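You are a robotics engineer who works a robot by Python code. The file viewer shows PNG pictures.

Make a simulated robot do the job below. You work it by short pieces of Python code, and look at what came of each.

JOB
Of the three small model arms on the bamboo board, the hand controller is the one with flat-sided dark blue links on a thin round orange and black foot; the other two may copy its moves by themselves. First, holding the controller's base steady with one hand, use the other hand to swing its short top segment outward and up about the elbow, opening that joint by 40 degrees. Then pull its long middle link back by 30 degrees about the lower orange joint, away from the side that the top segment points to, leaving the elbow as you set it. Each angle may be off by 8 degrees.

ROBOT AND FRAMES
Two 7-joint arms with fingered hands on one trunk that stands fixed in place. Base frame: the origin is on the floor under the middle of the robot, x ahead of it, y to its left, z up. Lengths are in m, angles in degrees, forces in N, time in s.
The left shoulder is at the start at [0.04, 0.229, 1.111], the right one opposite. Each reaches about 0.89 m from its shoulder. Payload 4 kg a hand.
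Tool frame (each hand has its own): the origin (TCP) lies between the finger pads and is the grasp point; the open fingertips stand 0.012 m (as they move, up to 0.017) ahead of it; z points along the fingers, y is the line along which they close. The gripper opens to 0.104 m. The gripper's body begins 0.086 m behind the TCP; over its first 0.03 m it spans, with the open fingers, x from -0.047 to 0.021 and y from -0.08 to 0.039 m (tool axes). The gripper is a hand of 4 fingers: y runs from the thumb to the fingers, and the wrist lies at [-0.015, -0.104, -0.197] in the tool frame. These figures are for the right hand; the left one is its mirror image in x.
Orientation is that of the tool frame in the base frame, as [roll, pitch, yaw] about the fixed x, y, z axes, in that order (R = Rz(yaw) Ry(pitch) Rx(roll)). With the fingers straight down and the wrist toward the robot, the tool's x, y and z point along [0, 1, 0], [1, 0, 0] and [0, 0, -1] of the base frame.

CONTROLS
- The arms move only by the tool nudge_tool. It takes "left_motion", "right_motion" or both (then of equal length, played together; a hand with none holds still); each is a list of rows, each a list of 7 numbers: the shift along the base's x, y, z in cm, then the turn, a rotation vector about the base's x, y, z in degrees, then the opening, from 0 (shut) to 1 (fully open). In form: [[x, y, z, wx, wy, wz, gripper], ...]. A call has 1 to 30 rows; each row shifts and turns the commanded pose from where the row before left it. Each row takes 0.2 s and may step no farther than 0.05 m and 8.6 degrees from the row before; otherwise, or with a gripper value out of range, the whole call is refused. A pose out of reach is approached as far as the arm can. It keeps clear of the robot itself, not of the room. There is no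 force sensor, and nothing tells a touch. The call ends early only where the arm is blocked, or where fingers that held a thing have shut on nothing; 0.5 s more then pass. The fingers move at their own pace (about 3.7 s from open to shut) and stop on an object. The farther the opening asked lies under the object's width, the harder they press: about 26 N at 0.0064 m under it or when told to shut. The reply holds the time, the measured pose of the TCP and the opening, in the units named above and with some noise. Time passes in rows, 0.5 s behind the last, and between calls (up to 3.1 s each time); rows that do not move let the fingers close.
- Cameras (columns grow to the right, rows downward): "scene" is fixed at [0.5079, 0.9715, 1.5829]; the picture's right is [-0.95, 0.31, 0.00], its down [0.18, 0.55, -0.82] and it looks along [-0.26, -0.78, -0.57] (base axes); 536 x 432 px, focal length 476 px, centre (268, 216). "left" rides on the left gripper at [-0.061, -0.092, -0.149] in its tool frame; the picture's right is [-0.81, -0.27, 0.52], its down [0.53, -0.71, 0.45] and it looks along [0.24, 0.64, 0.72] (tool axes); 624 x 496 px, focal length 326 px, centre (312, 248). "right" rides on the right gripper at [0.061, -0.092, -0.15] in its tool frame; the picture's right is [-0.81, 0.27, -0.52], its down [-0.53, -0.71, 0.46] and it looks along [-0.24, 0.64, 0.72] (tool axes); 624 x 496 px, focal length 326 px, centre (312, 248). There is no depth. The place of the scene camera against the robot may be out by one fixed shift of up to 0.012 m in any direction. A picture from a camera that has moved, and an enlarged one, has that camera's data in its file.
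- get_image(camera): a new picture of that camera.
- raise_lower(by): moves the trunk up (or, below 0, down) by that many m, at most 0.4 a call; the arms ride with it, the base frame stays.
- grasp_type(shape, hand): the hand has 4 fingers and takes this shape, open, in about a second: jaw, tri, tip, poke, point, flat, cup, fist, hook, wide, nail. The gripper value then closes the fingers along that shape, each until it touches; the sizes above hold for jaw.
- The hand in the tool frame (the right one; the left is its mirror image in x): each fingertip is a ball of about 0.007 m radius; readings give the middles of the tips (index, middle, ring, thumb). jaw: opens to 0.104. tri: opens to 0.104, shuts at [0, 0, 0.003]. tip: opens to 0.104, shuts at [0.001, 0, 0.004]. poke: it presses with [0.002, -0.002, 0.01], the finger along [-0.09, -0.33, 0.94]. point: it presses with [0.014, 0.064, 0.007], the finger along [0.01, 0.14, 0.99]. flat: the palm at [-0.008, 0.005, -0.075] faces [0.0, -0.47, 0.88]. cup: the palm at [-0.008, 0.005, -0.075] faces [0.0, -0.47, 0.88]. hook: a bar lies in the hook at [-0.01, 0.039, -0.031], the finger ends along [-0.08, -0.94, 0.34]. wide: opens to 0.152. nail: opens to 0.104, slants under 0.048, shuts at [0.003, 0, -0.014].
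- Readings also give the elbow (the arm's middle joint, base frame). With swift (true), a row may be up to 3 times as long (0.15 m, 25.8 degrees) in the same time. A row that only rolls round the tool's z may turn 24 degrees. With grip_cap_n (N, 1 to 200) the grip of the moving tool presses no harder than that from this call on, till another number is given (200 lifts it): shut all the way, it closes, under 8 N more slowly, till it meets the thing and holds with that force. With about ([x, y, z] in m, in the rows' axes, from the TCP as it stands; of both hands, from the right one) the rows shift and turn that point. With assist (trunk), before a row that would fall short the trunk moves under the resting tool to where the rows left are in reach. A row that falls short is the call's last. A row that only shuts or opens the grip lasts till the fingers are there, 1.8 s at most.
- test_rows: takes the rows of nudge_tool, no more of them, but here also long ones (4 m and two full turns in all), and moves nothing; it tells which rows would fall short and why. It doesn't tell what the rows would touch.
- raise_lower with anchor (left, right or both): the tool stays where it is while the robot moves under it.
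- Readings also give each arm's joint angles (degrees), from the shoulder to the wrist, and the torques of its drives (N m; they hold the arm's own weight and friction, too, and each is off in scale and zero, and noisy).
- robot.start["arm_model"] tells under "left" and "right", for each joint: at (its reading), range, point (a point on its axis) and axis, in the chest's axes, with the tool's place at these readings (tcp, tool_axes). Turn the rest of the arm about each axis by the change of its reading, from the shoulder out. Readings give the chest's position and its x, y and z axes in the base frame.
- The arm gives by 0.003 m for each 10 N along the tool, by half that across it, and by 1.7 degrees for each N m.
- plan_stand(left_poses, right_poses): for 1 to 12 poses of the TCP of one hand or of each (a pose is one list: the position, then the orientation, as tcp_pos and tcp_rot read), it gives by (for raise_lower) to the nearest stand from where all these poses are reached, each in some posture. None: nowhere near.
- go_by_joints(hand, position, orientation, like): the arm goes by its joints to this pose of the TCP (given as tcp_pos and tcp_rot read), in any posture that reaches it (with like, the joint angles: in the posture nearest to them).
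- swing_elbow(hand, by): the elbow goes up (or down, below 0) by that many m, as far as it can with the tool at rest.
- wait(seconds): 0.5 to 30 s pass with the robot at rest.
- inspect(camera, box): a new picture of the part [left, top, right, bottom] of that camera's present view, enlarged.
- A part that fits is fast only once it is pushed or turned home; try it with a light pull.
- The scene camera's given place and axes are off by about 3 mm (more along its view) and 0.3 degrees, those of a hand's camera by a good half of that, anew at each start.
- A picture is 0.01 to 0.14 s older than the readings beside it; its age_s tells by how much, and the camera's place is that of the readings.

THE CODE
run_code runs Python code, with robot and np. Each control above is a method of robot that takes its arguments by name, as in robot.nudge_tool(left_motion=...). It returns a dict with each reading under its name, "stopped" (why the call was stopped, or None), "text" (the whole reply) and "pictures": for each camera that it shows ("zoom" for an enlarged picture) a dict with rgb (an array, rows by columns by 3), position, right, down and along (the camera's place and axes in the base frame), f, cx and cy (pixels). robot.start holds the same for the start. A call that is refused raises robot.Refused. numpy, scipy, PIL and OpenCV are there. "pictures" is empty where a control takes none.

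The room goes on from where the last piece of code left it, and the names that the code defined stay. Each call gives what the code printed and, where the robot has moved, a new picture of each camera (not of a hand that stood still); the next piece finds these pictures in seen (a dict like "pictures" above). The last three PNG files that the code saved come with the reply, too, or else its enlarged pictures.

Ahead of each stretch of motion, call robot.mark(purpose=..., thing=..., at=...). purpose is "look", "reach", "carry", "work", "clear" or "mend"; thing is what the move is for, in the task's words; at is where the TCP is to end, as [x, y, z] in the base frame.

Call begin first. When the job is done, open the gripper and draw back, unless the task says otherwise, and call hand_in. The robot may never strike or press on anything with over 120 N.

Request:
begin()

```text
The code runs in /workdir/runs/start0.
time_s: 0.0
left_tcp_pos: [0.3855, 0.5109, 1.3348]
left_tcp_rot: [-179.9, 0.0, 90.0]
left_opening: 0.1037
left_shape: jaw
left_fingertips: [[-0.0055, 0.0584, 0.0025], [0.0114, 0.0593, 0.0041], [0.0287, 0.0598, 0.0002], [-0.0002, -0.0593, 0.0018]]
left_joint angles: [9.3, 123.9, 28.0, 74.1, 119.5, -93.5, 1.4]
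left_joint torques: [4.49, 13.81, 4.64, -3.41, 0.05, 0.61, 0.06]
left_elbow: [0.0345, 0.5075, 1.3172]
right_tcp_pos: [0.383, 0.0301, 1.3164]
right_tcp_rot: [180.0, 0.2, 89.9]
right_opening: 0.1035
right_shape: jaw
right_fingertips: [[0.0063, 0.0585, 0.003], [-0.0107, 0.0591, 0.0039], [-0.0288, 0.0593, 0.0003], [0.0, -0.0589, 0.0026]]
right_joint angles: [147.5, 13.0, -84.3, 86.8, -71.0, 100.9, -103.5]
right_joint torques: [10.65, 3.4, 4.27, -5.51, -0.64, -0.28, -0.04]
right_elbow: [0.2213, -0.2759, 1.4025]
trunk travel left (down, up): [-0.316, 0.191]
chest position: [0.0152, 0.0002, 1.1115]
chest axes: [[0.9999, 0.0, -0.0133], [0.0, 1.0, 0.0], [0.0133, 0.0, 0.9999]]
at 0 s; pictures: scene, right, left
```

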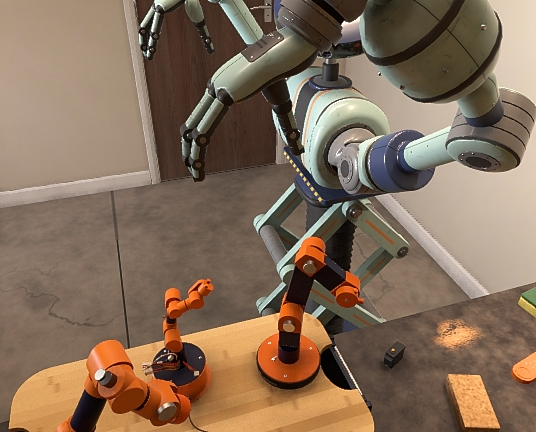

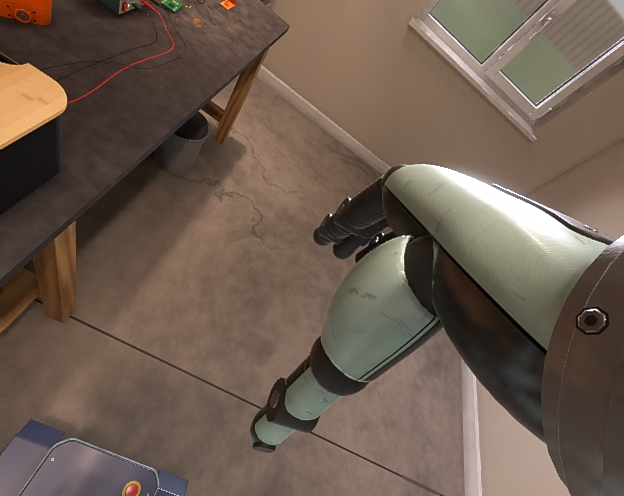

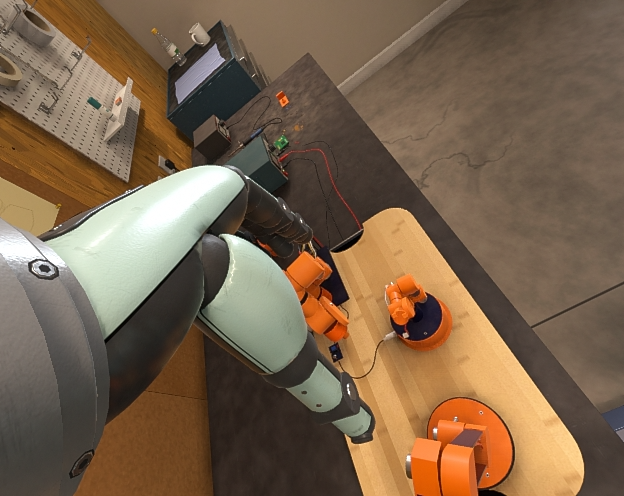

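```python
print(robot.start.keys())
for k,v in robot.start.items():
    if k not in('pictures','text'): print(k,v)
for c,p in robot.start['pictures'].items():
    print(c,{k:v for k,v in p.items() if k!='rgb'})
r1=robot.inspect(camera='scene',box=[235,225,385,400])
r2=robot.inspect(camera='left',box=[390,376,540,496])
for r in (r1,r2):
    for c,p in r['pictures'].items():
        print(c,p['rgb'].shape,{k:v for k,v in p.items() if k!='rgb'})
```

```text
dict_keys(['stopped', 'text', 'time_s', 'left_tcp_pos', 'left_tcp_rot', 'left_opening', 'left_shape', 'left_fingertips', 'left_joint angles', 'left_joint torques', 'left_elbow', 'right_tcp_pos', 'right_tcp_rot', 'right_opening', 'right_shape', 'right_fingertips', 'right_joint angles', 'right_joint torques', 'right_elbow', 'trunk travel left (down, up)', 'chest position', 'chest axes', 'pictures', 'arm_model'])
stopped None
time_s 0.0
left_tcp_pos [0.3855, 0.5109, 1.3348]
left_tcp_rot [-179.9, 0.0, 90.0]
left_opening 0.1037
left_shape jaw
left_fingertips [[-0.0055, 0.0584, 0.0025], [0.0114, 0.0593, 0.0041], [0.0287, 0.0598, 0.0002], [-0.0002, -0.0593, 0.0018]]
left_joint angles [9.3, 123.9, 28.0, 74.1, 119.5, -93.5, 1.4]
left_joint torques [4.49, 13.81, 4.64, -3.41, 0.05, 0.61, 0.06]
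left_elbow [0.0345, 0.5075, 1.3172]
right_tcp_pos [0.383, 0.0301, 1.3164]
right_tcp_rot [180.0, 0.2, 89.9]
right_opening 0.1035
right_shape jaw
right_fingertips [[0.0063, 0.0585, 0.003], [-0.0107, 0.0591, 0.0039], [-0.0288, 0.0593, 0.0003], [0.0, -0.0589, 0.0026]]
right_joint angles [147.5, 13.0, -84.3, 86.8, -71.0, 100.9, -103.5]
right_joint torques [10.65, 3.4, 4.27, -5.51, -0.64, -0.28, -0.04]
right_elbow [0.2213, -0.2759, 1.4025]
trunk travel left (down, up) [-0.316, 0.191]
chest position [0.0152, 0.0002, 1.1115]
chest axes [[0.9999, 0.0, -0.0133], [0.0, 1.0, 0.0], [0.0133, 0.0, 0.9999]]
arm_model {'left': {'at': [9.34, 123.89, 28.04, 74.12, 119.53, -93.47, 1.45], 'range': [[-66.0, 170.0], [-23.0, 147.0], [-147.0, 147.0], [2.0, 144.0], [-164.0, 164.0], [-115.0, 115.0], [-172.0, 172.0]], 'point': [[0.0253, 0.1579, 0.0007], [0.0253, 0.2289, 0.0007], [0.0152, 0.3146, 0.0575], [0.0159, 0.5069, 0.2063], [0.0814, 0.5308, 0.2853], [0.2409, 0.5254, 0.4288], [0.2751, 0.5255, 0.3857]], 'axis': [[0.0, -1.0, 0.0], [0.9845, 0.0, 0.1753], [0.0977, -0.8301, -0.549], [0.5912, 0.4922, -0.6389], [-0.7432, 0.025, -0.6686], [-0.019, -0.9997, -0.0162], [-0.6226, -0.0008, 0.7826]], 'slides': [False, False, False, False, False, False, False], 'tcp': [0.3505, 0.5106, 0.2343], 'tool_axes': [[-0.0007, 1.0, 0.0005], [0.9997, 0.0007, 0.0262], [0.0262, 0.0005, -0.9997]]}, 'right': {'at': [147.52, 13.03, -84.29, 86.76, -71.04, 100.9, -103.5], 'range': [[-66.0, 170.0], [-23.0, 147.0], [-147.0, 147.0], [2.0, 144.0], [-164.0, 164.0], [-115.0, 115.0], [-172.0, 172.0]], 'point': [[0.0253, -0.158, 0.0007], [0.0253, -0.2289, 0.0007], [0.0782, -0.2522, 0.0864], [0.2027, -0.2771, 0.2936], [0.2245, -0.1892, 0.3476], [0.2379, 0.0157, 0.4097], [0.2721, 0.0156, 0.3667]], 'axis': [[0.0, -1.0, 0.0], [0.8507, 0.0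, -0.5257], [0.5122, -0.2254, 0.8288], [-0.8582, -0.0969, 0.504], [0.0623, 0.9551, 0.2896], [-0.7607, 0.2333, -0.6058], [0.6227, -0.0013, -0.7824]], 'slides': [False, False, False, False, False, False, False], 'tcp': [0.3475, 0.0304, 0.2153], 'tool_axes': [[0.0006, 1.0, -0.0011], [0.9997, -0.0006, 0.0264], [0.0264, -0.0012, -0.9996]]}}
scene {'position': array([0.5079, 0.9715, 1.5829]), 'right': array([-0.9493,  0.3143,  0.    ]), 'down': array([ 0.1806,  0.5455, -0.8184]), 'along': array([-0.2572, -0.7769, -0.5747]), 'f': 475.7, 'cx': 268.0, 'cy': 216.0, 'age_s': 0.086}
right {'position': array([0.2898, 0.0915, 1.4661]), 'right': array([ 0.2751, -0.8099,  0.5181]), 'down': array([-0.7139, -0.533 , -0.4541]), 'along': array([ 0.6439, -0.2449, -0.7248]), 'f': 325.6, 'cx': 312.0, 'cy': 248.0, 'age_s': 0.03}
left {'position': array([0.2953, 0.4501, 1.4824]), 'right': array([-0.2741, -0.8108, -0.5171]), 'down': array([-0.7137,  0.532 , -0.4557]), 'along': array([ 0.6447,  0.2441, -0.7245]), 'f': 325.6, 'cx': 312.0, 'cy': 248.0, 'age_s': 0.02}
zoom (432, 536, 3) {'position': array([0.5079, 0.9715, 1.5829]), 'right': array([-0.9493,  0.3143,  0.    ]), 'down': array([ 0.1806,  0.5455, -0.8184]), 'along': array([-0.2572, -0.7769, -0.5747]), 'f': 1174.3, 'cx': 164.3, 'cy': -22.2, 'age_s': 0.086}
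zoom (496, 624, 3) {'position': array([0.2953, 0.4501, 1.4824]), 'right': array([-0.2741, -0.8108, -0.5171]), 'down': array([-0.7137,  0.532 , -0.4557]), 'along': array([ 0.6447,  0.2441, -0.7245]), 'f': 1345.8, 'cx': -320.4, 'cy': -529.1, 'age_s': 0.02}
at 0 s; pictures: 002_zoom.png, 003_zoom.png
```

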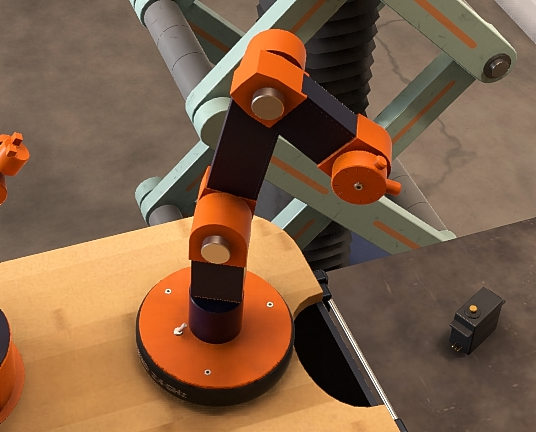

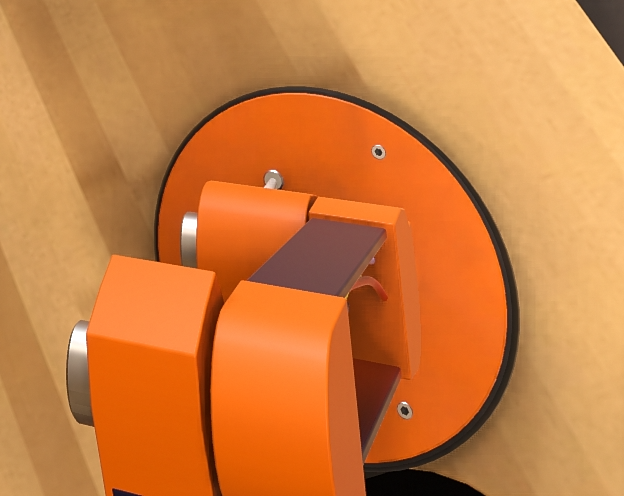

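```python
import pickle
from PIL import Image, ImageDraw
def ray(p,u,v):
    d=p['along']+p['right']*(u-p['cx'])/p['f']+p['down']*(v-p['cy'])/p['f']
    return np.array(p['position']),d/np.linalg.norm(d)
def tri(*rs):
    A=np.zeros((3,3));b=np.zeros(3)
    for o,d in rs:
        M=np.eye(3)-np.outer(d,d);A+=M;b+=M@o
    x=np.linalg.solve(A,b)
    return x,[float(np.linalg.norm(np.cross(x-o,d))) for o,d in rs]
def proj(p,X):
    X=np.atleast_2d(X)-p['position']
    z=X@p['along']
    return np.c_[p['cx']+p['f']*(X@p['right'])/z,p['cy']+p['f']*(X@p['down'])/z]
def onz(p,u,v,z):
    o,d=ray(p,u,v);return o+d*(z-o[2])/d[2]
np.set_printoptions(precision=4,suppress=True)
S1=r1['pictures']['zoom'];L1=r2['pictures']['zoom']
for n,a,b in [('screwA',(168,291),(378,152)),('screwB',(270,304),(404,410)),('switchbase',(178,331),(273,180)),('elbowknob',(267,105),(75,372)),('shknob',(215,250),(187,240))]:
    print(n,tri(ray(S1,*a),ray(L1,*b)))
Z1=robot.inspect(camera='scene',box=[280,230,370,315])['pictures']['zoom']
Z2=robot.inspect(camera='scene',box=[245,295,335,395])['pictures']['zoom']
Z3=robot.inspect(camera='left',box=[250,190,624,496])['pictures']['zoom']
```

```text
screwA (array([0.3499, 0.4897, 0.9791]), [0.003833437461697317, 0.0038334374616973625])
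screwB (array([0.2912, 0.52  , 0.9782]), [0.004061869823271253, 0.004061869823271379])
switchbase (array([0.3541, 0.522 , 0.9795]), [0.003846831892695724, 0.003846831892695775])
elbowknob (array([0.3143, 0.5458, 1.175 ]), [0.0037608335139859197, 0.003760833513985843])
shknob (array([0.3383, 0.5378, 1.0646]), [0.004622567926602361, 0.004622567926602485])
at 0 s; pictures: 004_zoom.png, 005_zoom.png, 006_zoom.png
```

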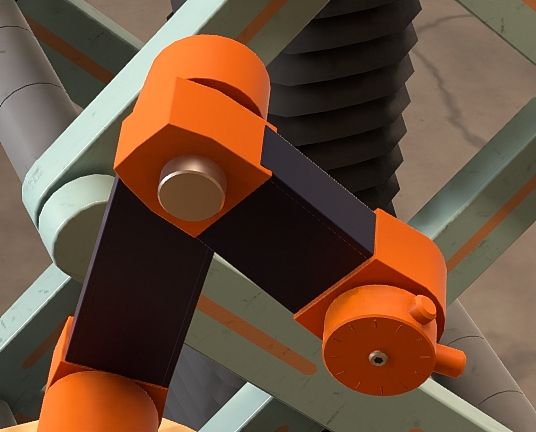

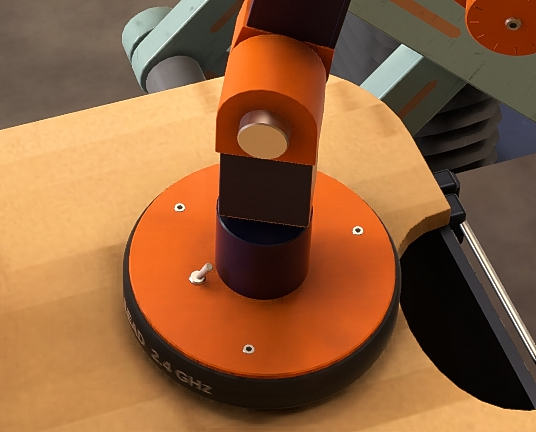

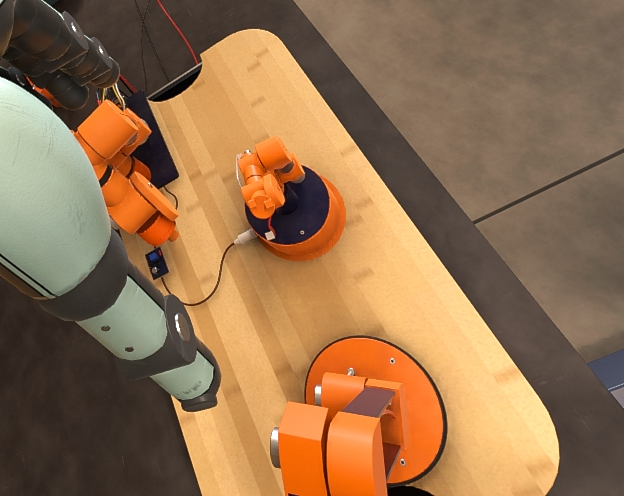

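```python
from scipy.spatial.transform import Rotation as Rot
def Rof(rpy): return Rot.from_euler('xyz',rpy,degrees=True).as_matrix()
st=robot.start
def tips(st,h): return np.array(st[h+'_tcp_pos'])+np.array(st[h+'_fingertips'])@Rof(st[h+'_tcp_rot']).T
def draw(p,pts,name,rad=None,lines=(),sc=2):
    im=Image.fromarray(p['rgb']).resize((p['rgb'].shape[1]*sc,p['rgb'].shape[0]*sc),Image.LANCZOS);d=ImageDraw.Draw(im)
    for X in pts:
        u,v=proj(p,X)[0]*sc
        r=3 if rad is None else sc*rad*p['f']/((X-p['position'])@p['along'])
        d.ellipse([u-r,v-r,u+r,v+r],outline=(0,255,0))
    for L in lines:
        uv=proj(p,np.array(L))*sc
        d.line([tuple(x) for x in uv],fill=(0,255,255),width=1)
    im.save(name)
H1=robot.inspect(camera='scene',box=[170,90,320,195])['pictures']['zoom']
H2=robot.inspect(camera='scene',box=[130,0,230,80])['pictures']['zoom']
draw(H1,tips(st,'left'),'h1.png',0.007);draw(H2,tips(st,'right'),'h2.png',0.007)
draw(st['pictures']['left'],tips(st,'left'),'h3.png',0.007)
```

```text
at 0 s; pictures: h1.png, h2.png, h3.png
```

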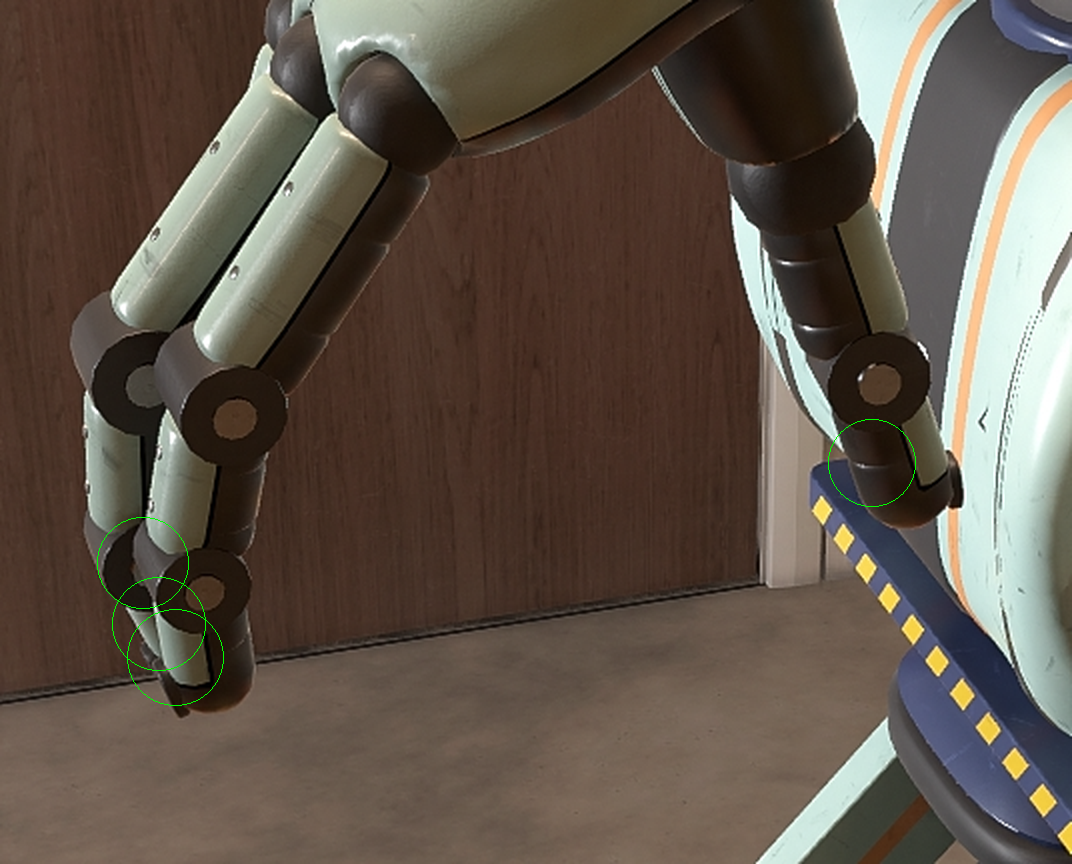

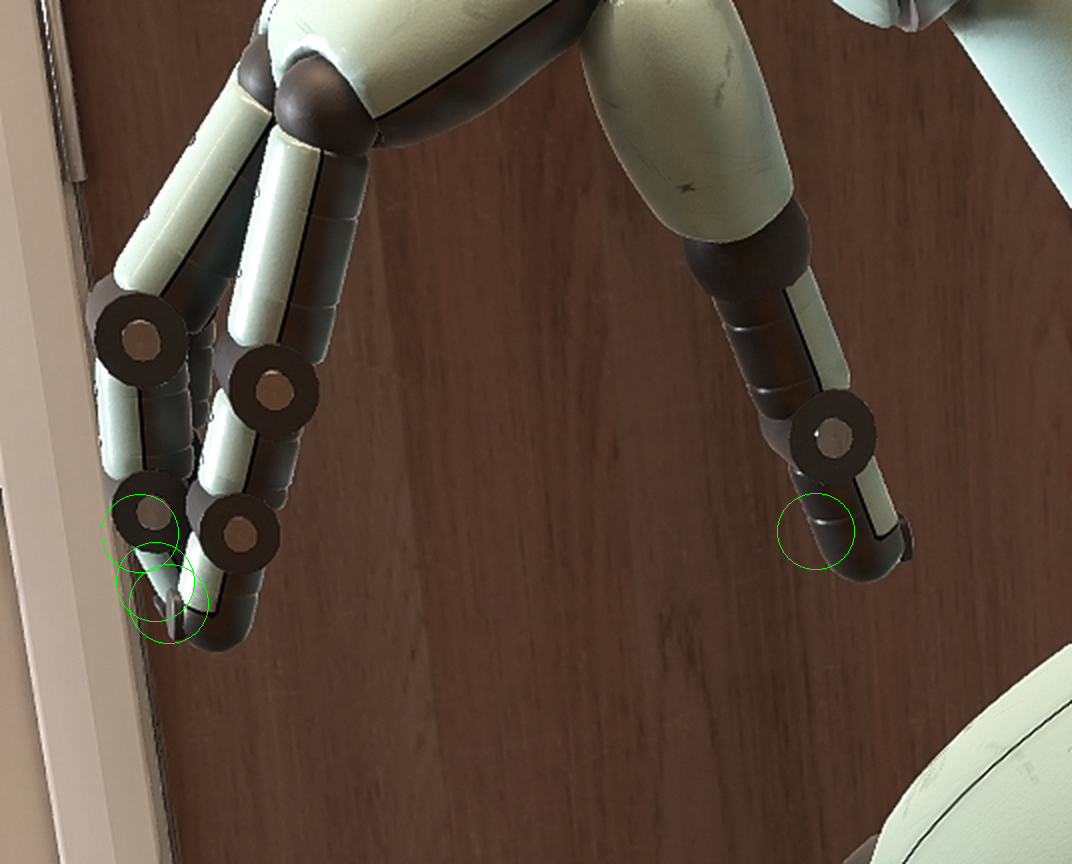

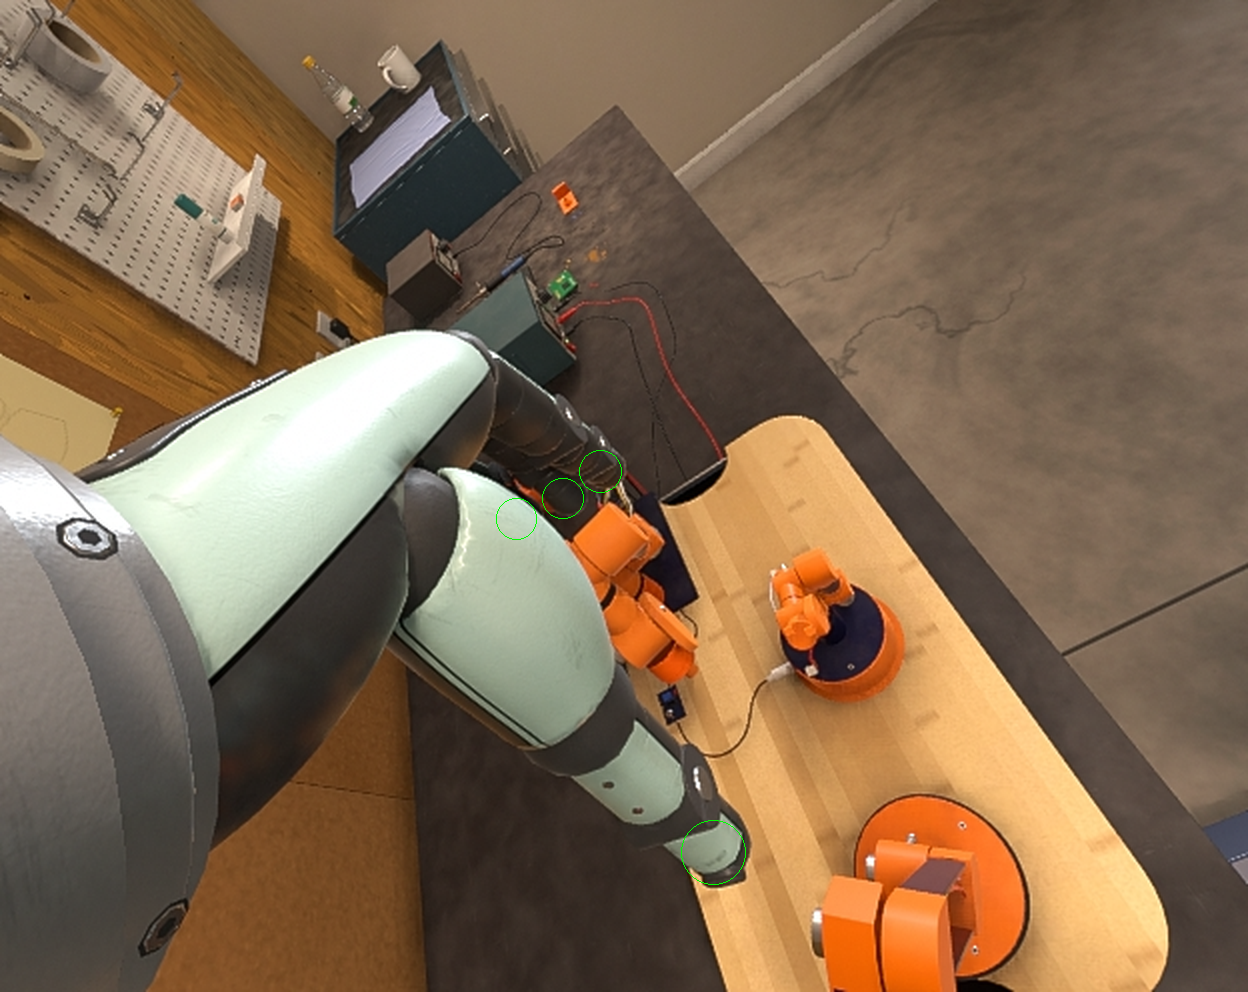

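```python
from scipy.optimize import least_squares
def corr(p,x):
    q=dict(p);R=Rot.from_rotvec(x[3:6]).as_matrix()
    q['position']=np.array(p['position'])+x[:3]
    for k in('right','down','along'): q[k]=R@p[k]
    return q
tl,tr=tips(st,'left'),tips(st,'right')
known=[(H1,tl[3],(905/2,483/2)),(H1,tl[2],(208/2,665/2)),(H2,tr[3],(862/2,542/2)),(H2,tr[0],(214/2,613/2))]
pairs={'screwA':[(Z2,(179.5,207.5)),(L1,(378.5,152))],'screwB':[(Z2,(357.5,230.5)),(L1,(404.5,410))],'sw':[(Z2,(198,277)),(L1,(273,180))]}
def res(x):
    r=[]
    for p,X,uv in known:
        q=corr(p,x[:6]);r+=list((proj(q,X)[0]-uv)*((X-q['position'])@q['along'])/q['f']/0.001)
    for n,((a,ua),(b,ub)) in pairs.items():
        o1,d1=ray(corr(a,x[:6]),*ua);o2,d2=ray(corr(b,x[6:]),*ub);nn=np.cross(d1,d2);r.append((o1-o2)@nn/np.linalg.norm(nn)/0.0005)
    r+=list(x[:3]/0.006)+list(x[3:6]/np.radians(.3))+list(x[6:9]/0.0015)+list(x[9:]/np.radians(.17))
    return r
s=least_squares(res,np.zeros(12));XS=s.x[:6];XL=s.x[6:];print(s.x,np.round(s.fun,1))
sc=lambda p:corr(p,XS)
for n,((a,ua),(b,ub)) in pairs.items(): print(n,tri(ray(sc(a),*ua),ray(corr(b,XL),*ub)))
L1c=corr(L1,XL)
for n,a,ua,ub in [('elbowknob',Z1,(190,196),(77,373)),('shknob',Z2,(261,141),(188,240)),('c1',Z1,(114,167),(113,255)),('c2',Z1,(122,121),(216,273)),('c3',Z1,(170,124),(87,334)),('c4',Z1,(177,78),(196,354))]:
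    print(n,tri(ray(sc(a),*ua),ray(L1c,*ub)))
zf=tri(ray(sc(Z2),179.5,207.5),ray(L1c,378.5,152))[0][2]
P=[onz(sc(Z2),*uv,zf) for uv in [(179.5,207.5),(357.5,230.5),(248.5,349)]];print(P,np.mean(P,0))
for uv in [(129,262),(397,275),(260,377)]: X=onz(sc(Z2),*uv,zf);print(X,np.linalg.norm(X-np.mean(P,0)))
A=robot.inspect(camera='scene',box=[0,260,240,432])['pictures']['zoom']
B=robot.inspect(camera='scene',box=[296,260,536,432])['pictures']['zoom']
C=robot.inspect(camera='right',box=[0,0,312,330])['pictures']['zoom']
```

```text
[ 0.0017 -0.0028  0.0011 -0.0005 -0.0008  0.0058 -0.0008  0.0003  0.0001
  0.0007  0.0016  0.0005] [ 0.3 -1.1  0.3  0.8 -0.3 -0.   0.   0.2  0.6 -0.3 -0.5  0.3 -0.5  0.2
 -0.1 -0.2  1.1 -0.6  0.2  0.1  0.2  0.6  0.2]
screwA (array([0.3516, 0.4885, 0.9812]), [0.0001456657904864512, 0.0001456657904865287])
screwB (array([0.2932, 0.5186, 0.9811]), [7.351160812131868e-05, 7.35116081213625e-05])
sw (array([0.3555, 0.5209, 0.9821]), [0.0001224021174103939, 0.00012240211741037084])
elbowknob (array([0.3159, 0.5444, 1.1758]), [0.00016976166847587962, 0.00016976166847571504])
shknob (array([0.3402, 0.5367, 1.0646]), [0.0008204723416423662, 0.0008204723416424137])
c1 (array([0.3307, 0.5284, 1.1764]), [0.00043249431870003577, 0.00043249431870002694])
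c2 (array([0.3218, 0.5114, 1.176 ]), [0.0001815194903971792, 0.00018151949039720792])
c3 (array([0.319 , 0.5348, 1.1928]), [0.000731152979504309, 0.000731152979504186])
c4 (array([0.3102, 0.5178, 1.1925]), [0.0007026371597845613, 0.0007026371597845599])
[array([0.3517, 0.4885, 0.9812]), array([0.2931, 0.5187, 0.9812]), array([0.3482, 0.5544, 0.9812])] [0.331  0.5205 0.9812]
[0.3767 0.5063 0.9812] 0.047815198263488366
[0.2872 0.5415 0.9812] 0.04856580908044682
[0.3483 0.5662 0.9812] 0.04882148500873589
at 0 s; pictures: 009_zoom.png, 010_zoom.png, 011_zoom.png
```

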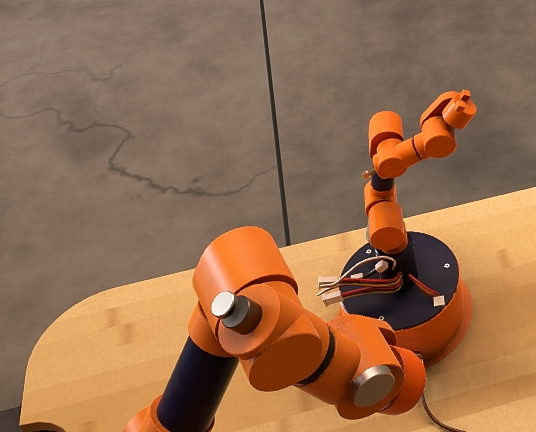

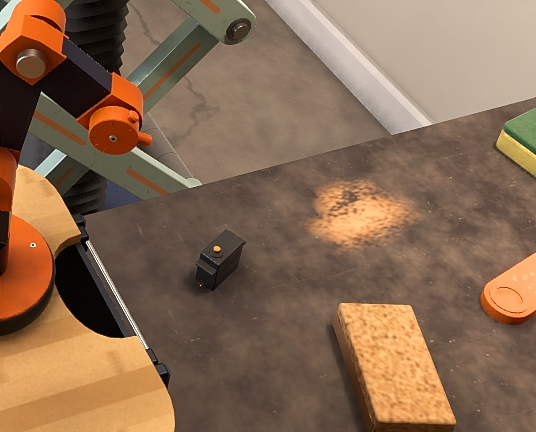

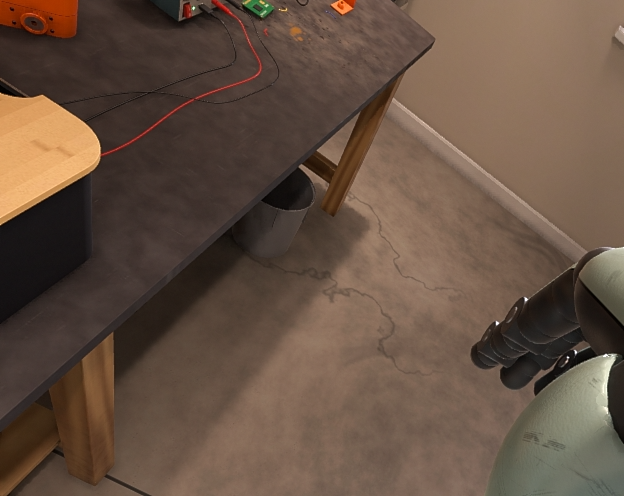

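```python
O=np.array([0.331,0.5205,0.0]);ang=np.radians(62.3)
a_=np.array([np.cos(ang),np.sin(ang),0]);u_=np.array([-a_[1],a_[0],0]);z_=np.array([0,0,1.])
M=np.array([u_,a_,z_])
loc=lambda X:(np.array(X)-O)@M.T
wor=lambda l:O+np.array(l)@M
def ona(p,u,v,a):
    o,d=ray(p,u,v);return o+d*(a-(o-O)@a_)/(d@a_)
Z1c,Z2c=sc(Z1),sc(Z2)
print('top seg')
for n,uv,a in [('c1',(114,167),.007),('c3',(170,124),.007),('hous top end',(272,175),.007),('hous bot end',(195,238),.007),('hous bot',(142,203),.007),('blue top0',(261,165),.005),('blue top1',(373,255),.005),('blue bot0',(198,239),.005),('blue bot1',(295,314),.005),('wrist h top',(375,258),.007),('wrist h bot',(293,318),.007),('dial',(378,358),.02),('dial',(378,358),.025),('pin',(462,364),.014),('knob',(190,196),.014),('blue top back0',(266,126),-.011),('blue top back1',(376,213),-.011)]:
    print(n,loc(ona(Z1c,*uv,a)))
print('mid link')
for n,uv,a in [('back top',(119,180),-.014),('back bot',(66,361),-.014),('front top',(213,254),-.014),('front bot',(168,387),-.014)]:
    print(n,loc(ona(Z1c,*uv,a)))
for n,uv,a in [('back top',(246,281),-.014),('back bot',(312,218),-.014)]:
    X=ona(L1c,*uv,a);print(n,loc(X))
for uv,z in [((344,296),1.158),((386,229),1.082),((401,368),1.078),((404,208),1.082),((420,372),1.078)]: print(loc(onz(L1c,*uv,z)))
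S0=sc(st['pictures']['scene']);L0=corr(st['pictures']['left'],XL);Z3c=corr(Z3,XL);Ac=sc(A);Bc=sc(B)
print('board notch',tri(ray(Ac,22,424),ray(Z3c,201,56),ray(C,42,96)))
print('small follower screw',tri(ray(Ac,381,318),ray(Z3c,302,232)),tri(ray(Ac,446,266),ray(Z3c,302,232)))
print('small follower tip',tri(ray(Ac,461,101),ray(Z3c,262,205)))
print('big follower tip',tri(ray(Ac,405,385),ray(Z3c,160,230)))
for z in (0.96,0.965):
  print(z,[np.round(onz(S0,*uv,z),3) for uv in [(100,359),(280,313),(300,312),(320,320),(334,345),(320,356),(335,384),(358,390),(374,430)]])
  print(np.linalg.norm((onz(Z2c,262,409,z)-O)[:2]))
```

```text
top seg
c1 [0.0043 0.007  1.1765]
c3 [0.0181 0.007  1.1928]
hous top end [0.0447 0.007  1.1797]
hous bot end [0.0263 0.007  1.1554]
hous bot [0.012  0.007  1.1654]
blue top0 [0.0416 0.005  1.1809]
blue top1 [0.0723 0.005  1.1547]
blue bot0 [0.027  0.005  1.1533]
blue bot1 [0.054  0.005  1.1307]
wrist h top [0.0728 0.007  1.1556]
wrist h bot [0.0535 0.007  1.1311]
dial [0.0762 0.02   1.133 ]
dial [0.0759 0.025  1.1379]
pin [0.0981 0.014  1.1285]
knob [0.0247 0.014  1.1757]
blue top back0 [ 0.0418 -0.011   1.1807]
blue top back1 [ 0.0725 -0.011   1.1551]
mid link
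back top [ 0.0038 -0.014   1.1541]
back bot [-0.0092 -0.014   1.0837]
front top [ 0.0304 -0.014   1.1313]
front bot [ 0.0204 -0.014   1.0783]
back top [ 0.0045 -0.014   1.1579]
back bot [-0.0102 -0.014   1.077 ]
[ 0.0044 -0.0317  1.158 ]
[-0.0099 -0.031   1.082 ]
[ 0.0181 -0.0309  1.078 ]
[-0.0149 -0.0353  1.082 ]
[ 0.0182 -0.0348  1.078 ]
board notch (array([0.7328, 0.506 , 0.9641]), [0.0031008722707334246, 0.002441810204476201, 0.0029555679890129363])
small follower screw (array([0.4979, 0.4977, 0.952 ]), [0.016609685930457373, 0.01660968593045719]) (array([0.4646, 0.4982, 1.0008]), [0.0003464667351168691, 0.0003464667351167309])
small follower tip (array([0.4427, 0.4979, 1.1441]), [0.0010254464069572435, 0.0010254464069571914])
big follower tip (array([0.5077, 0.6075, 1.048 ]), [0.0019865969343300666, 0.0019865969343299795])
0.96 [array([0.614, 0.418, 0.96 ]), array([0.308, 0.414, 0.96 ]), array([0.273, 0.422, 0.96 ]), array([0.247, 0.451, 0.96 ]), array([0.246, 0.508, 0.96 ]), array([0.277, 0.522, 0.96 ]), array([0.276, 0.577, 0.96 ]), array([0.248, 0.597, 0.96 ]), array([0.255, 0.662, 0.96 ])]
0.046502191126485695
0.965 [array([0.613, 0.423, 0.965]), array([0.309, 0.418, 0.965]), array([0.275, 0.427, 0.965]), array([0.249, 0.455, 0.965]), array([0.249, 0.512, 0.965]), array([0.279, 0.525, 0.965]), array([0.278, 0.58 , 0.965]), array([0.25 , 0.6  , 0.965]), array([0.257, 0.664, 0.965])]
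0.049992541434070156
at 0 s; pictures: none, as the robot has not moved
```

```python
for n,uv,a in [('cyl top front',(262,243),.017),('cyl bot front',(260,298),.017),('br L bot',(220,216),.006),('br R bot',(309,226),.006),('br L top',(221,155),.006),('h R bot',(311,166),.007),('shknob',(261,141),.014),('shknob',(261,141),.018),('sw tip',(208,267),.0118),('sw base',(198,277),.0118),('cyl L',(215,255),0),('cyl R',(309,265),0)]:
    print(n,loc(ona(Z2c,*uv,a)))
def Rside(az,p,roll=0):
    az,p=np.radians([az,p]);z=np.array([np.cos(az)*np.cos(p),np.sin(az)*np.cos(p),-np.sin(p)]);y=np.array([np.sin(az),-np.cos(az),0])
    return np.c_[np.cross(y,z),y,z]@Rot.from_euler('z',roll,degrees=True).as_matrix()
rpy=lambda R:list(Rot.from_matrix(R).as_euler('xyz',degrees=True))
def row(p0,R0,p1,R1,g): return [float(v) for v in list((np.array(p1)-p0)*100)+list(Rot.from_matrix(R1@R0.T).as_rotvec(degrees=True))+[g]]
pR,RR=np.array(st['right_tcp_pos']),Rof(st['right_tcp_rot'])
pL,RL=np.array(st['left_tcp_pos']),Rof(st['left_tcp_rot'])
G=wor([0,0,1.012])
for az in (65,75,85,95,110,125):
  for p in (20,30):
    R=Rside(az,p);pre=G-0.08*R[:,2]
    t=robot.test_rows(right_motion=[row(pR,RR,pre,R,1),row(pre,R,G,R,1)])
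    print(az,p,t['text'])
print(t)
```

```text
cyl top front [0.0016 0.017  1.0118]
cyl bot front [0.0016 0.017  0.9821]
br L bot [-0.0147  0.006   1.0095]
br R bot [0.0167 0.006  1.0106]
br L top [-0.0147  0.006   1.041 ]
h R bot [0.0163 0.007  1.0425]
shknob [-0.0003  0.014   1.0596]
shknob [0.0002 0.018  1.0641]
sw tip [-0.0178  0.0118  0.9884]
sw base [-0.0214  0.0118  0.9822]
cyl L [-0.0171 -0.      0.9806]
cyl R [0.017  0.     0.9823]
65 20 right hand would fall short: row 1, 2 (row 1: joint 2 at its end (1 is at the shoulder); short by 0.139 m and 20.0 degrees; no clear posture reaches the last pose from here; with assist the robot looks for a place from which the rows are in reach)
right fingertips at the last pose, as now bent (base frame): [[0.383, 0.5, 1.016], [0.382, 0.496, 1.0], [0.378, 0.487, 0.985], [0.276, 0.547, 1.011]]
65 30 right hand would fall short: row 1, 2 (row 1: joint 2 at its end (1 is at the shoulder); short by 0.143 m and 19.0 degrees; no clear posture reaches the last pose from here; with assist the robot looks for a place from which the rows are in reach)
right fingertips at the last pose, as now bent (base frame): [[0.384, 0.501, 1.016], [0.382, 0.494, 1.0], [0.376, 0.483, 0.988], [0.276, 0.547, 1.011]]
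75 20 right hand would fall short: row 1, 2 (row 1: joint 2 at its end (1 is at the shoulder); short by 0.101 m and 14.0 degrees; no clear posture reaches the last pose from here; with assist the robot looks for a place from which the rows are in reach)
right fingertips at the last pose, as now bent (base frame): [[0.386, 0.51, 1.016], [0.386, 0.505, 1.0], [0.383, 0.496, 0.985], [0.272, 0.538, 1.011]]
75 30 right hand would fall short: row 1, 2 (row 1: joint 2 at its end (1 is at the shoulder); short by 0.109 m and 13.0 degrees; no clear posture reaches the last pose from here; with assist the robot looks for a place from which the rows are in reach)
right fingertips at the last pose, as now bent (base frame): [[0.386, 0.511, 1.016], [0.385, 0.503, 1.0], [0.382, 0.492, 0.988], [0.272, 0.538, 1.011]]
85 20 right hand would fall short: row 1, 2 (row 1: the arm would meet the robot's body; short by 0.06 m and 8.0 degrees; no clear posture reaches the last pose from here; with assist the robot looks for a place from which the rows are in reach)
right fingertips at the last pose, as now bent (base frame): [[0.387, 0.52, 1.016], [0.388, 0.515, 1.0], [0.387, 0.506, 0.985], [0.27, 0.528, 1.011]]
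85 30 right hand would fall short: row 1, 2 (row 1: joint 2 at its end (1 is at the shoulder); short by 0.073 m and 8.0 degrees; no clear posture reaches the last pose from here; with assist the robot looks for a place from which the rows are in reach)
right fingertips at the last pose, as now bent (base frame): [[0.387, 0.521, 1.016], [0.388, 0.513, 1.0], [0.386, 0.501, 0.988], [0.27, 0.527, 1.011]]
95 20 right hand would fall short: row 1, 2 (row 1: the arm would meet the robot's body; short by 0.016 m and 2.0 degrees; no clear posture reaches the last pose from here; with assist the robot looks for a place from which the rows are in reach)
right fingertips at the last pose, as now bent (base frame): [[0.386, 0.53, 1.016], [0.388, 0.526, 1.0], [0.389, 0.516, 0.985], [0.27, 0.517, 1.011]]
95 30 right hand would fall short: row 1, 2 (row 1: joint 2 at its end (1 is at the shoulder); short by 0.036 m and 4.0 degrees; no clear posture reaches the last pose from here; with assist the robot looks for a place from which the rows are in reach)
right fingertips at the last pose, as now bent (base frame): [[0.386, 0.531, 1.016], [0.388, 0.524, 1.0], [0.389, 0.512, 0.988], [0.27, 0.517, 1.011]]
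110 20 right hand would fall short: row 2 (row 2: joint 2 at its end (1 is at the shoulder); short by 0.06 m and 0.0 degrees; no clear posture reaches the last pose from here; with assist the robot looks for a place from which the rows are in reach)
right fingertips at the last pose, as now bent (base frame): [[0.382, 0.545, 1.016], [0.384, 0.541, 1.0], [0.388, 0.532, 0.985], [0.273, 0.502, 1.011]]
110 30 right hand would fall short: row 2 (row 2: joint 2 at its end (1 is at the shoulder); short by 0.079 m and 0.0 degrees; no clear posture reaches the last pose from here; with assist the robot looks for a place from which the rows are in reach)
right fingertips at the last pose, as now bent (base frame): [[0.381, 0.546, 1.016], [0.385, 0.539, 1.0], [0.389, 0.528, 0.988], [0.273, 0.502, 1.011]]
125 20 right hand would fall short: row 2 (row 2: joint 2 at its end (1 is at the shoulder); short by 0.07 m and 0.0 degrees; no clear posture reaches the last pose from here; with assist the robot looks for a place from which the rows are in reach)
right fingertips at the last pose, as now bent (base frame): [[0.374, 0.558, 1.016], [0.377, 0.554, 1.0], [0.383, 0.547, 0.985], [0.279, 0.488, 1.011]]
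125 30 right hand would fall short: row 1, 2 (row 1: joint 2 at its end (1 is at the shoulder); short by 0.009 m and 1.0 degrees; no clear posture reaches the last pose from here; with assist the robot looks for a place from which the rows are in reach)
right fingertips at the last pose, as now bent (base frame): [[0.373, 0.558, 1.016], [0.378, 0.553, 1.0], [0.385, 0.543, 0.988], [0.28, 0.488, 1.011]]
{'stopped': None, 'text': 'right hand would fall short: row 1, 2 (row 1: joint 2 at its end (1 is at the shoulder); short by 0.009 m and 1.0 degrees; no clear posture reaches the last pose from here; with assist the robot looks for a place from which the rows are in reach)\nright fingertips at the last pose, as now bent (base frame): [[0.373, 0.558, 1.016], [0.378, 0.553, 1.0], [0.385, 0.543, 0.988], [0.28, 0.488, 1.011]]', 'right hand would fall short': 'row 1, 2 (row 1: joint 2 at its end (1 is at the shoulder); short by 0.009 m and 1.0 degrees; no clear posture reaches the last pose from here; with assist the robot looks for a place from which the rows are in reach)', 'right fingertips at the last pose, as now bent (base frame)': [[0.373, 0.558, 1.016], [0.378, 0.553, 1.0], [0.385, 0.543, 0.988], [0.28, 0.488, 1.011]], 'pictures': {}}
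at 0 s; pictures: scene
```

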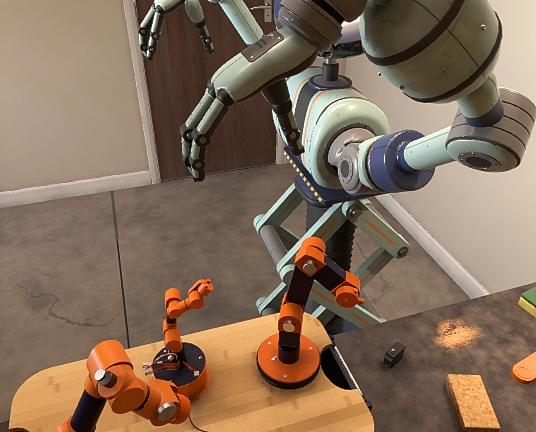

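```python
AM=st['arm_model']
CP=np.array(st['chest position']);CA=np.array(st['chest axes']).T
def fk(h,q,dz=0,allp=False):
    m=AM[h];R=np.eye(3);t=np.zeros(3);pts=[]
    for i in range(7):
        ax=np.array(m['axis'][i]);ax/=np.linalg.norm(ax);p=np.array(m['point'][i])
        pts.append(R@p+t)
        Ri=Rot.from_rotvec(ax*np.radians(q[i]-m['at'][i])).as_matrix()
        t=t+R@(p-Ri@p);R=R@Ri
    c=CP+[0,0,dz]
    P=c+CA@(R@np.array(m['tcp'])+t);RT=CA@R@np.array(m['tool_axes']).T
    if allp: return P,RT,np.array([c+CA@p for p in pts])
    return P,RT
for h in('left','right'):
    P,R,pts=fk(h,AM[h]['at'],allp=True);print(P,rpy(R));print(pts);print(np.linalg.norm(np.diff(pts,axis=0),axis=1),np.linalg.norm(pts[3]-pts[1]),np.linalg.norm(pts[5]-pts[3]),R.T@(pts[5]-P),R.T@(pts[6]-P))
from scipy.optimize import minimize
rg=np.array(AM['right']['range'])
for name,tp in [('tcp',[0,0,0]),('jaw mid',[-0.011,0.059,0.004]),('point',[0.014,0.064,0.0]),('flat',[0,0.106,-0.019])]:
  for dz in(-0.15,-0.1,-0.05,0,0.1):
    tp=np.array(tp);f=lambda q:(lambda P,R:P+R@tp)(*fk('right',q,dz))
    r=minimize(lambda q:-f(q)[1]*100,[70,-20,-80,60,0,10,0],bounds=rg,constraints=[{'type':'eq','fun':lambda q:(f(q)[[0,2]]-[0.331,0.988])*100}],method='SLSQP',options={'maxiter':300,'ftol':1e-8})
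    print(name,dz,f(r.x),np.round(r.x),fk('right',r.x,dz,True)[2][[3,5]].ravel())
```

```text
[0.3688 0.5108 1.3411] [np.float64(179.26079913697262), np.float64(-0.028652803804090344), np.float64(90.04009701319848)]
[[0.0405 0.1581 1.1119]
 [0.0405 0.2291 1.1119]
 [0.0312 0.3148 1.1688]
 [0.0338 0.5071 1.3176]
 [0.1004 0.531  1.3957]
 [0.2618 0.5256 1.5371]
 [0.2954 0.5257 1.4935]]
[0.071  0.1033 0.2431 0.1054 0.2146 0.055 ] 0.3458941189012441 0.31697190248999196 [ 0.015  -0.1045 -0.1973] [ 0.015  -0.0714 -0.1533]
[0.3655 0.0306 1.3222] [np.float64(179.24925858513276), np.float64(0.06588947911090734), np.float64(89.96559506592787)]
[[ 0.0405 -0.1578  1.1119]
 [ 0.0405 -0.2287  1.1119]
 [ 0.0945 -0.252   1.1969]
 [ 0.2218 -0.2769  1.4024]
 [ 0.2443 -0.189   1.4561]
 [ 0.2585  0.0159  1.518 ]
 [ 0.2921  0.0158  1.4745]]
[0.0709 0.1034 0.243  0.1054 0.2145 0.0549] 0.3458058722274291 0.3169380854495481 [-0.015  -0.1044 -0.1972] [-0.015  -0.0714 -0.1533]
tcp -0.15 [0.331  0.4743 0.988 ] [ 95. -23. -90.  74. -10.   4. -17.] [ 0.3445 -0.0661  0.9892  0.3366  0.2507  0.9885]
tcp -0.1 [0.331  0.4743 0.988 ] [ 85. -23. -90.  74. -10.   4. -17.] [ 0.3447 -0.0661  0.9869  0.3367  0.2507  0.9875]
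tcp -0.05 [0.331  0.4744 0.988 ] [ 76. -23. -90.  73. -10.   4. -17.] [ 0.3363 -0.0661  0.9867  0.3332  0.2508  0.9874]
tcp 0 [0.331  0.4743 0.988 ] [ 67. -23. -90.  71. -10.   4. -17.] [ 0.3213 -0.0661  0.9922  0.327   0.2507  0.9897]
tcp 0.1 [0.331  0.4709 0.988 ] [ 52. -23. -90.  66. -10.   4. -17.] [ 0.2823 -0.0661  1.0256  0.3108  0.2487  1.0035]
jaw mid -0.15 [0.331  0.5099 0.988 ] [ 95. -23. -90.  74.  -8.  -8.   2.] [ 0.3445 -0.0661  0.9892  0.3371  0.2507  0.9885]
jaw mid -0.1 [0.331  0.5099 0.988 ] [ 85. -23. -90.  74.  -8.  -8.   2.] [ 0.3447 -0.0661  0.9869  0.3372  0.2507  0.9875]
jaw mid -0.05 [0.331 0.51  0.988] [ 76. -23. -90.  73.  -8.  -8.   2.] [ 0.3363 -0.0661  0.9867  0.3334  0.2508  0.9874]
jaw mid 0 [0.331 0.51  0.988] [ 67. -23. -90.  71.  -8.  -8.   2.] [ 0.3213 -0.0661  0.9922  0.3266  0.2508  0.9899]
jaw mid 0.1 [0.331  0.5068 0.988 ] [ 52. -23. -90.  66.  -8.  -8.   2.] [ 0.2823 -0.0661  1.0256  0.3091  0.249   1.0049]
point -0.15 [0.331  0.5116 0.988 ] [ 95. -23. -90.  74. -49. -10.  27.] [ 0.3445 -0.0661  0.9892  0.3371  0.2507  0.9885]
point -0.1 [0.331  0.5116 0.988 ] [ 85. -23. -90.  74. -49. -10.  27.] [ 0.3447 -0.0661  0.9869  0.3372  0.2507  0.9875]
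point -0.05 [0.331  0.5117 0.988 ] [ 76. -23. -90.  73. -49. -10.  27.] [ 0.3363 -0.0661  0.9867  0.3334  0.2508  0.9874]
point 0 [0.331  0.5117 0.988 ] [ 67. -23. -90.  71. -49. -10.  27.] [ 0.3213 -0.0661  0.9922  0.3266  0.2508  0.9898]
point 0.1 [0.331  0.5085 0.988 ] [ 52. -23. -90.  66. -49. -10.  27.] [ 0.2823 -0.0661  1.0256  0.309   0.249   1.0049]
flat -0.15 [0.331  0.5268 0.988 ] [ 95. -23. -90.  74.  -7. -19.  11.] [ 0.3445 -0.0661  0.9892  0.3373  0.2507  0.9886]
flat -0.1 [0.331  0.5268 0.988 ] [ 85. -23. -90.  74.  -7. -19.  11.] [ 0.3447 -0.0661  0.9869  0.3374  0.2507  0.9875]
flat -0.05 [0.331 0.527 0.988] [ 76. -23. -90.  73.  -7. -19.  11.] [ 0.3363 -0.0661  0.9867  0.3335  0.2508  0.9874]
flat 0 [0.331  0.5269 0.988 ] [ 67. -23. -90.  71.  -7. -19.  11.] [ 0.3213 -0.0661  0.9922  0.3265  0.2508  0.9899]
flat 0.1 [0.331  0.5238 0.988 ] [ 52. -23. -90.  67.  -7. -19.  11.] [ 0.2823 -0.0661  1.0256  0.3083  0.2491  1.0055]
at 0 s; pictures: none, as the robot has not moved
```

```python
fd=np.array([0,0.882,0.471]);pn=np.array([0,-0.471,0.882])
def Rflat(az,sl,roll=0):
    az,sl=np.radians([az,sl]);f=np.array([np.cos(az)*np.cos(sl),np.sin(az)*np.cos(sl),-np.sin(sl)]);x=np.array([-np.sin(az),np.cos(az),0]);n=np.cross(x,f)
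    R=np.c_[x,f,n]@np.c_[[1,0,0],fd,pn].T
    return (Rot.from_rotvec(f*np.radians(roll))*Rot.from_matrix(R)).as_matrix()
tp=np.array([-0.011,0.105,-0.022])
for az in(85,90,95):
  for sl in(10,15,20):
    R=Rflat(az,sl);G=np.array([0.318,0.488,0.988])-R@tp
    t=robot.test_rows(right_motion=[row(pR,RR,G+[0,-0.03,0.03],R,1),row(G+[0,-0.03,0.03],R,G,R,1)])
    print(az,sl,t['text'].split('\n')[0])
E=np.array([0.0247,0,1.1757]);Sh=np.array([0,0,1.0643])
def Ra(deg): return Rot.from_rotvec(a_*np.radians(deg)).as_matrix()
print('Ra(40) on u',M@(Ra(40)@u_))
Rdown=np.c_[u_,a_,-z_]
def about(P,R,c,deg): return c+Ra(deg)@(P-c),Ra(deg)@R
G1e=wor(E+[0.035,-0.003,0.004]);
for ex in (0,10,20):
  G1,R1=about(G1e,Ra(ex)@Rdown,wor(E),-40)
  for p in(45,55):
    R2=Ra(-12.5)@Rside(62.3,p);G2=wor(Sh)+Ra(-12.5)@(z_*0.075)-0.023*a_
    way=[(pL,RL),(G1-0.06*R1[:,2],R1),(G1,R1),about(G1,R1,wor(E),20),about(G1,R1,wor(E),40),(G1e+[0,0,0.05],Ra(40)@R1),(G2-0.07*R2[:,2],R2),(G2,R2),about(G2,R2,wor(Sh),15),about(G2,R2,wor(Sh),30)]
    t=robot.test_rows(left_motion=[row(*way[i],*way[i+1],1) for i in range(len(way)-1)]);print(ex,p,t['text'].split('\n')[0])
```

```text
85 10 every row is in reach
85 15 every row is in reach
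85 20 right hand would fall short: row 2 (row 2: joint 2 at its end (1 is at the shoulder); short by 0.007 m and 0.0 degrees; no clear posture reaches the last pose from here; it does with the tool turned by [1.0, 15.0, 2.0] degrees about the base axes; with assist the robot looks for a place from which the rows are in reach)
90 10 every row is in reach
90 15 every row is in reach
90 20 every row is in reach
95 10 right hand would fall short: row 2 (row 2: joint 7 at its end (1 is at the shoulder); short by 0.022 m and 0.0 degrees; another posture of the arm reaches the last pose; with assist the robot looks for a place from which the rows are in reach)
95 15 right hand would fall short: row 2 (row 2: joint 7 at its end (1 is at the shoulder); short by 0.042 m and 1.0 degrees; another posture of the arm reaches the last pose; with assist the robot looks for a place from which the rows are in reach)
95 20 right hand would fall short: row 1, 2 (row 1: joint 7 at its end (1 is at the shoulder); short by 0.009 m and 2.0 degrees; no clear posture reaches the last pose from here; it does with the tool turned by [10.0, 11.0, 1.0] degrees about the base axes; with assist the robot looks for a place from which the rows are in reach)
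Ra(40) on u [0.766  0.     0.6428]
0 45 every row is in reach
0 55 every row is in reach
10 45 every row is in reach
10 55 every row is in reach
20 45 every row is in reach
20 55 every row is in reach
at 0 s; pictures: scene
```

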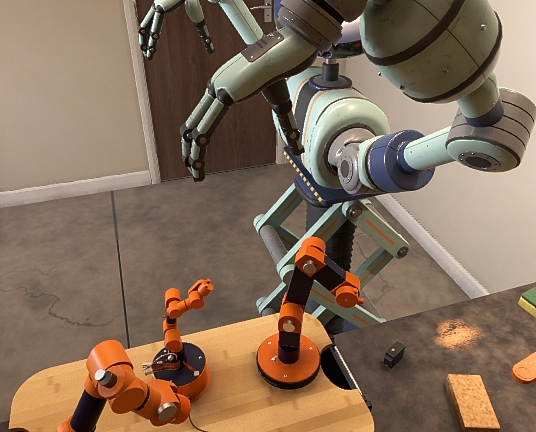

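```python
robot.mark(purpose='reach',thing="controller's base",at=[0.31,0.40,0.95])
r=robot.grasp_type(shape='flat',hand='right');print(r['text'])
robot.mark(purpose='reach',thing="controller's short top segment",at=[0.283,0.543,1.156])
r=robot.grasp_type(shape='tri',hand='left');print(r['text'])
cur=r
robot.inspect(camera='scene',box=[100,0,240,100])
```

```text
time_s: 0.9
left_tcp_pos: [0.3854, 0.5109, 1.3344]
left_tcp_rot: [-179.8, 0.0, 90.0]
left_opening: 0.1037
left_shape: jaw
left_fingertips: [[-0.0055, 0.0584, 0.0025], [0.0114, 0.0593, 0.0041], [0.0287, 0.0598, 0.0002], [-0.0002, -0.0593, 0.0018]]
left_joint angles: [9.4, 123.9, 28.0, 74.2, 119.5, -93.5, 1.5]
left_joint torques: [4.08, 13.88, 4.42, -3.32, 0.11, 0.65, 0.04]
left_elbow: [0.0345, 0.5075, 1.3172]
right_tcp_pos: [0.3831, 0.0289, 1.3155]
right_tcp_rot: [-179.9, 0.2, 89.8]
right_opening: 0.0002
right_shape: flat
right_fingertips: [[0.0113, 0.0953, -0.022], [-0.0111, 0.1038, -0.0177], [-0.0309, 0.0945, -0.0217], [0.0476, 0.0515, -0.0437]]
right_joint angles: [147.4, 13.1, -84.3, 86.8, -71.1, 100.9, -103.5]
right_joint torques: [11.04, 3.57, 4.41, -5.01, -0.75, -0.28, 0.02]
right_elbow: [0.2214, -0.2755, 1.3997]
trunk travel left (down, up): [-0.316, 0.191]
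chest position: [0.0151, 0.0002, 1.1115]
chest axes: [[0.9999, 0.0, -0.0133], [0.0, 1.0, 0.0], [0.0133, 0.0, 0.9999]]
time_s: 1.8
left_tcp_pos: [0.3853, 0.5109, 1.3344]
left_tcp_rot: [-179.8, 0.0, 90.0]
left_opening: 0.102
left_shape: tri
left_fingertips: [[-0.0083, 0.0581, 0.0034], [0.0085, 0.0588, 0.0036], [0.0253, -0.0083, -0.0512], [-0.0002, -0.0593, 0.0018]]
left_joint angles: [9.4, 123.9, 28.0, 74.2, 119.5, -93.5, 1.5]
left_joint torques: [4.55, 13.38, 4.55, -3.27, 0.11, 0.64, 0.02]
left_elbow: [0.0345, 0.5075, 1.3172]
right_tcp_pos: [0.383, 0.0288, 1.3155]
right_tcp_rot: [180.0, 0.2, 89.9]
right_opening: 0.0002
right_shape: flat
right_fingertips: [[0.011, 0.0922, -0.0188], [-0.0101, 0.1062, -0.0199], [-0.031, 0.0968, -0.0235], [0.0396, 0.0571, -0.0462]]
right_joint angles: [147.4, 13.1, -84.3, 86.9, -71.1, 100.9, -103.5]
right_joint torques: [10.6, 3.7, 4.23, -5.47, -0.68, -0.28, -0.03]
right_elbow: [0.2214, -0.2755, 1.3997]
trunk travel left (down, up): [-0.316, 0.191]
chest position: [0.0151, 0.0002, 1.1115]
chest axes: [[0.9999, 0.0, -0.0132], [0.0, 1.0, 0.0], [0.0132, 0.0, 0.9999]]
at 2 s; pictures: scene, right, 043_zoom.png
```

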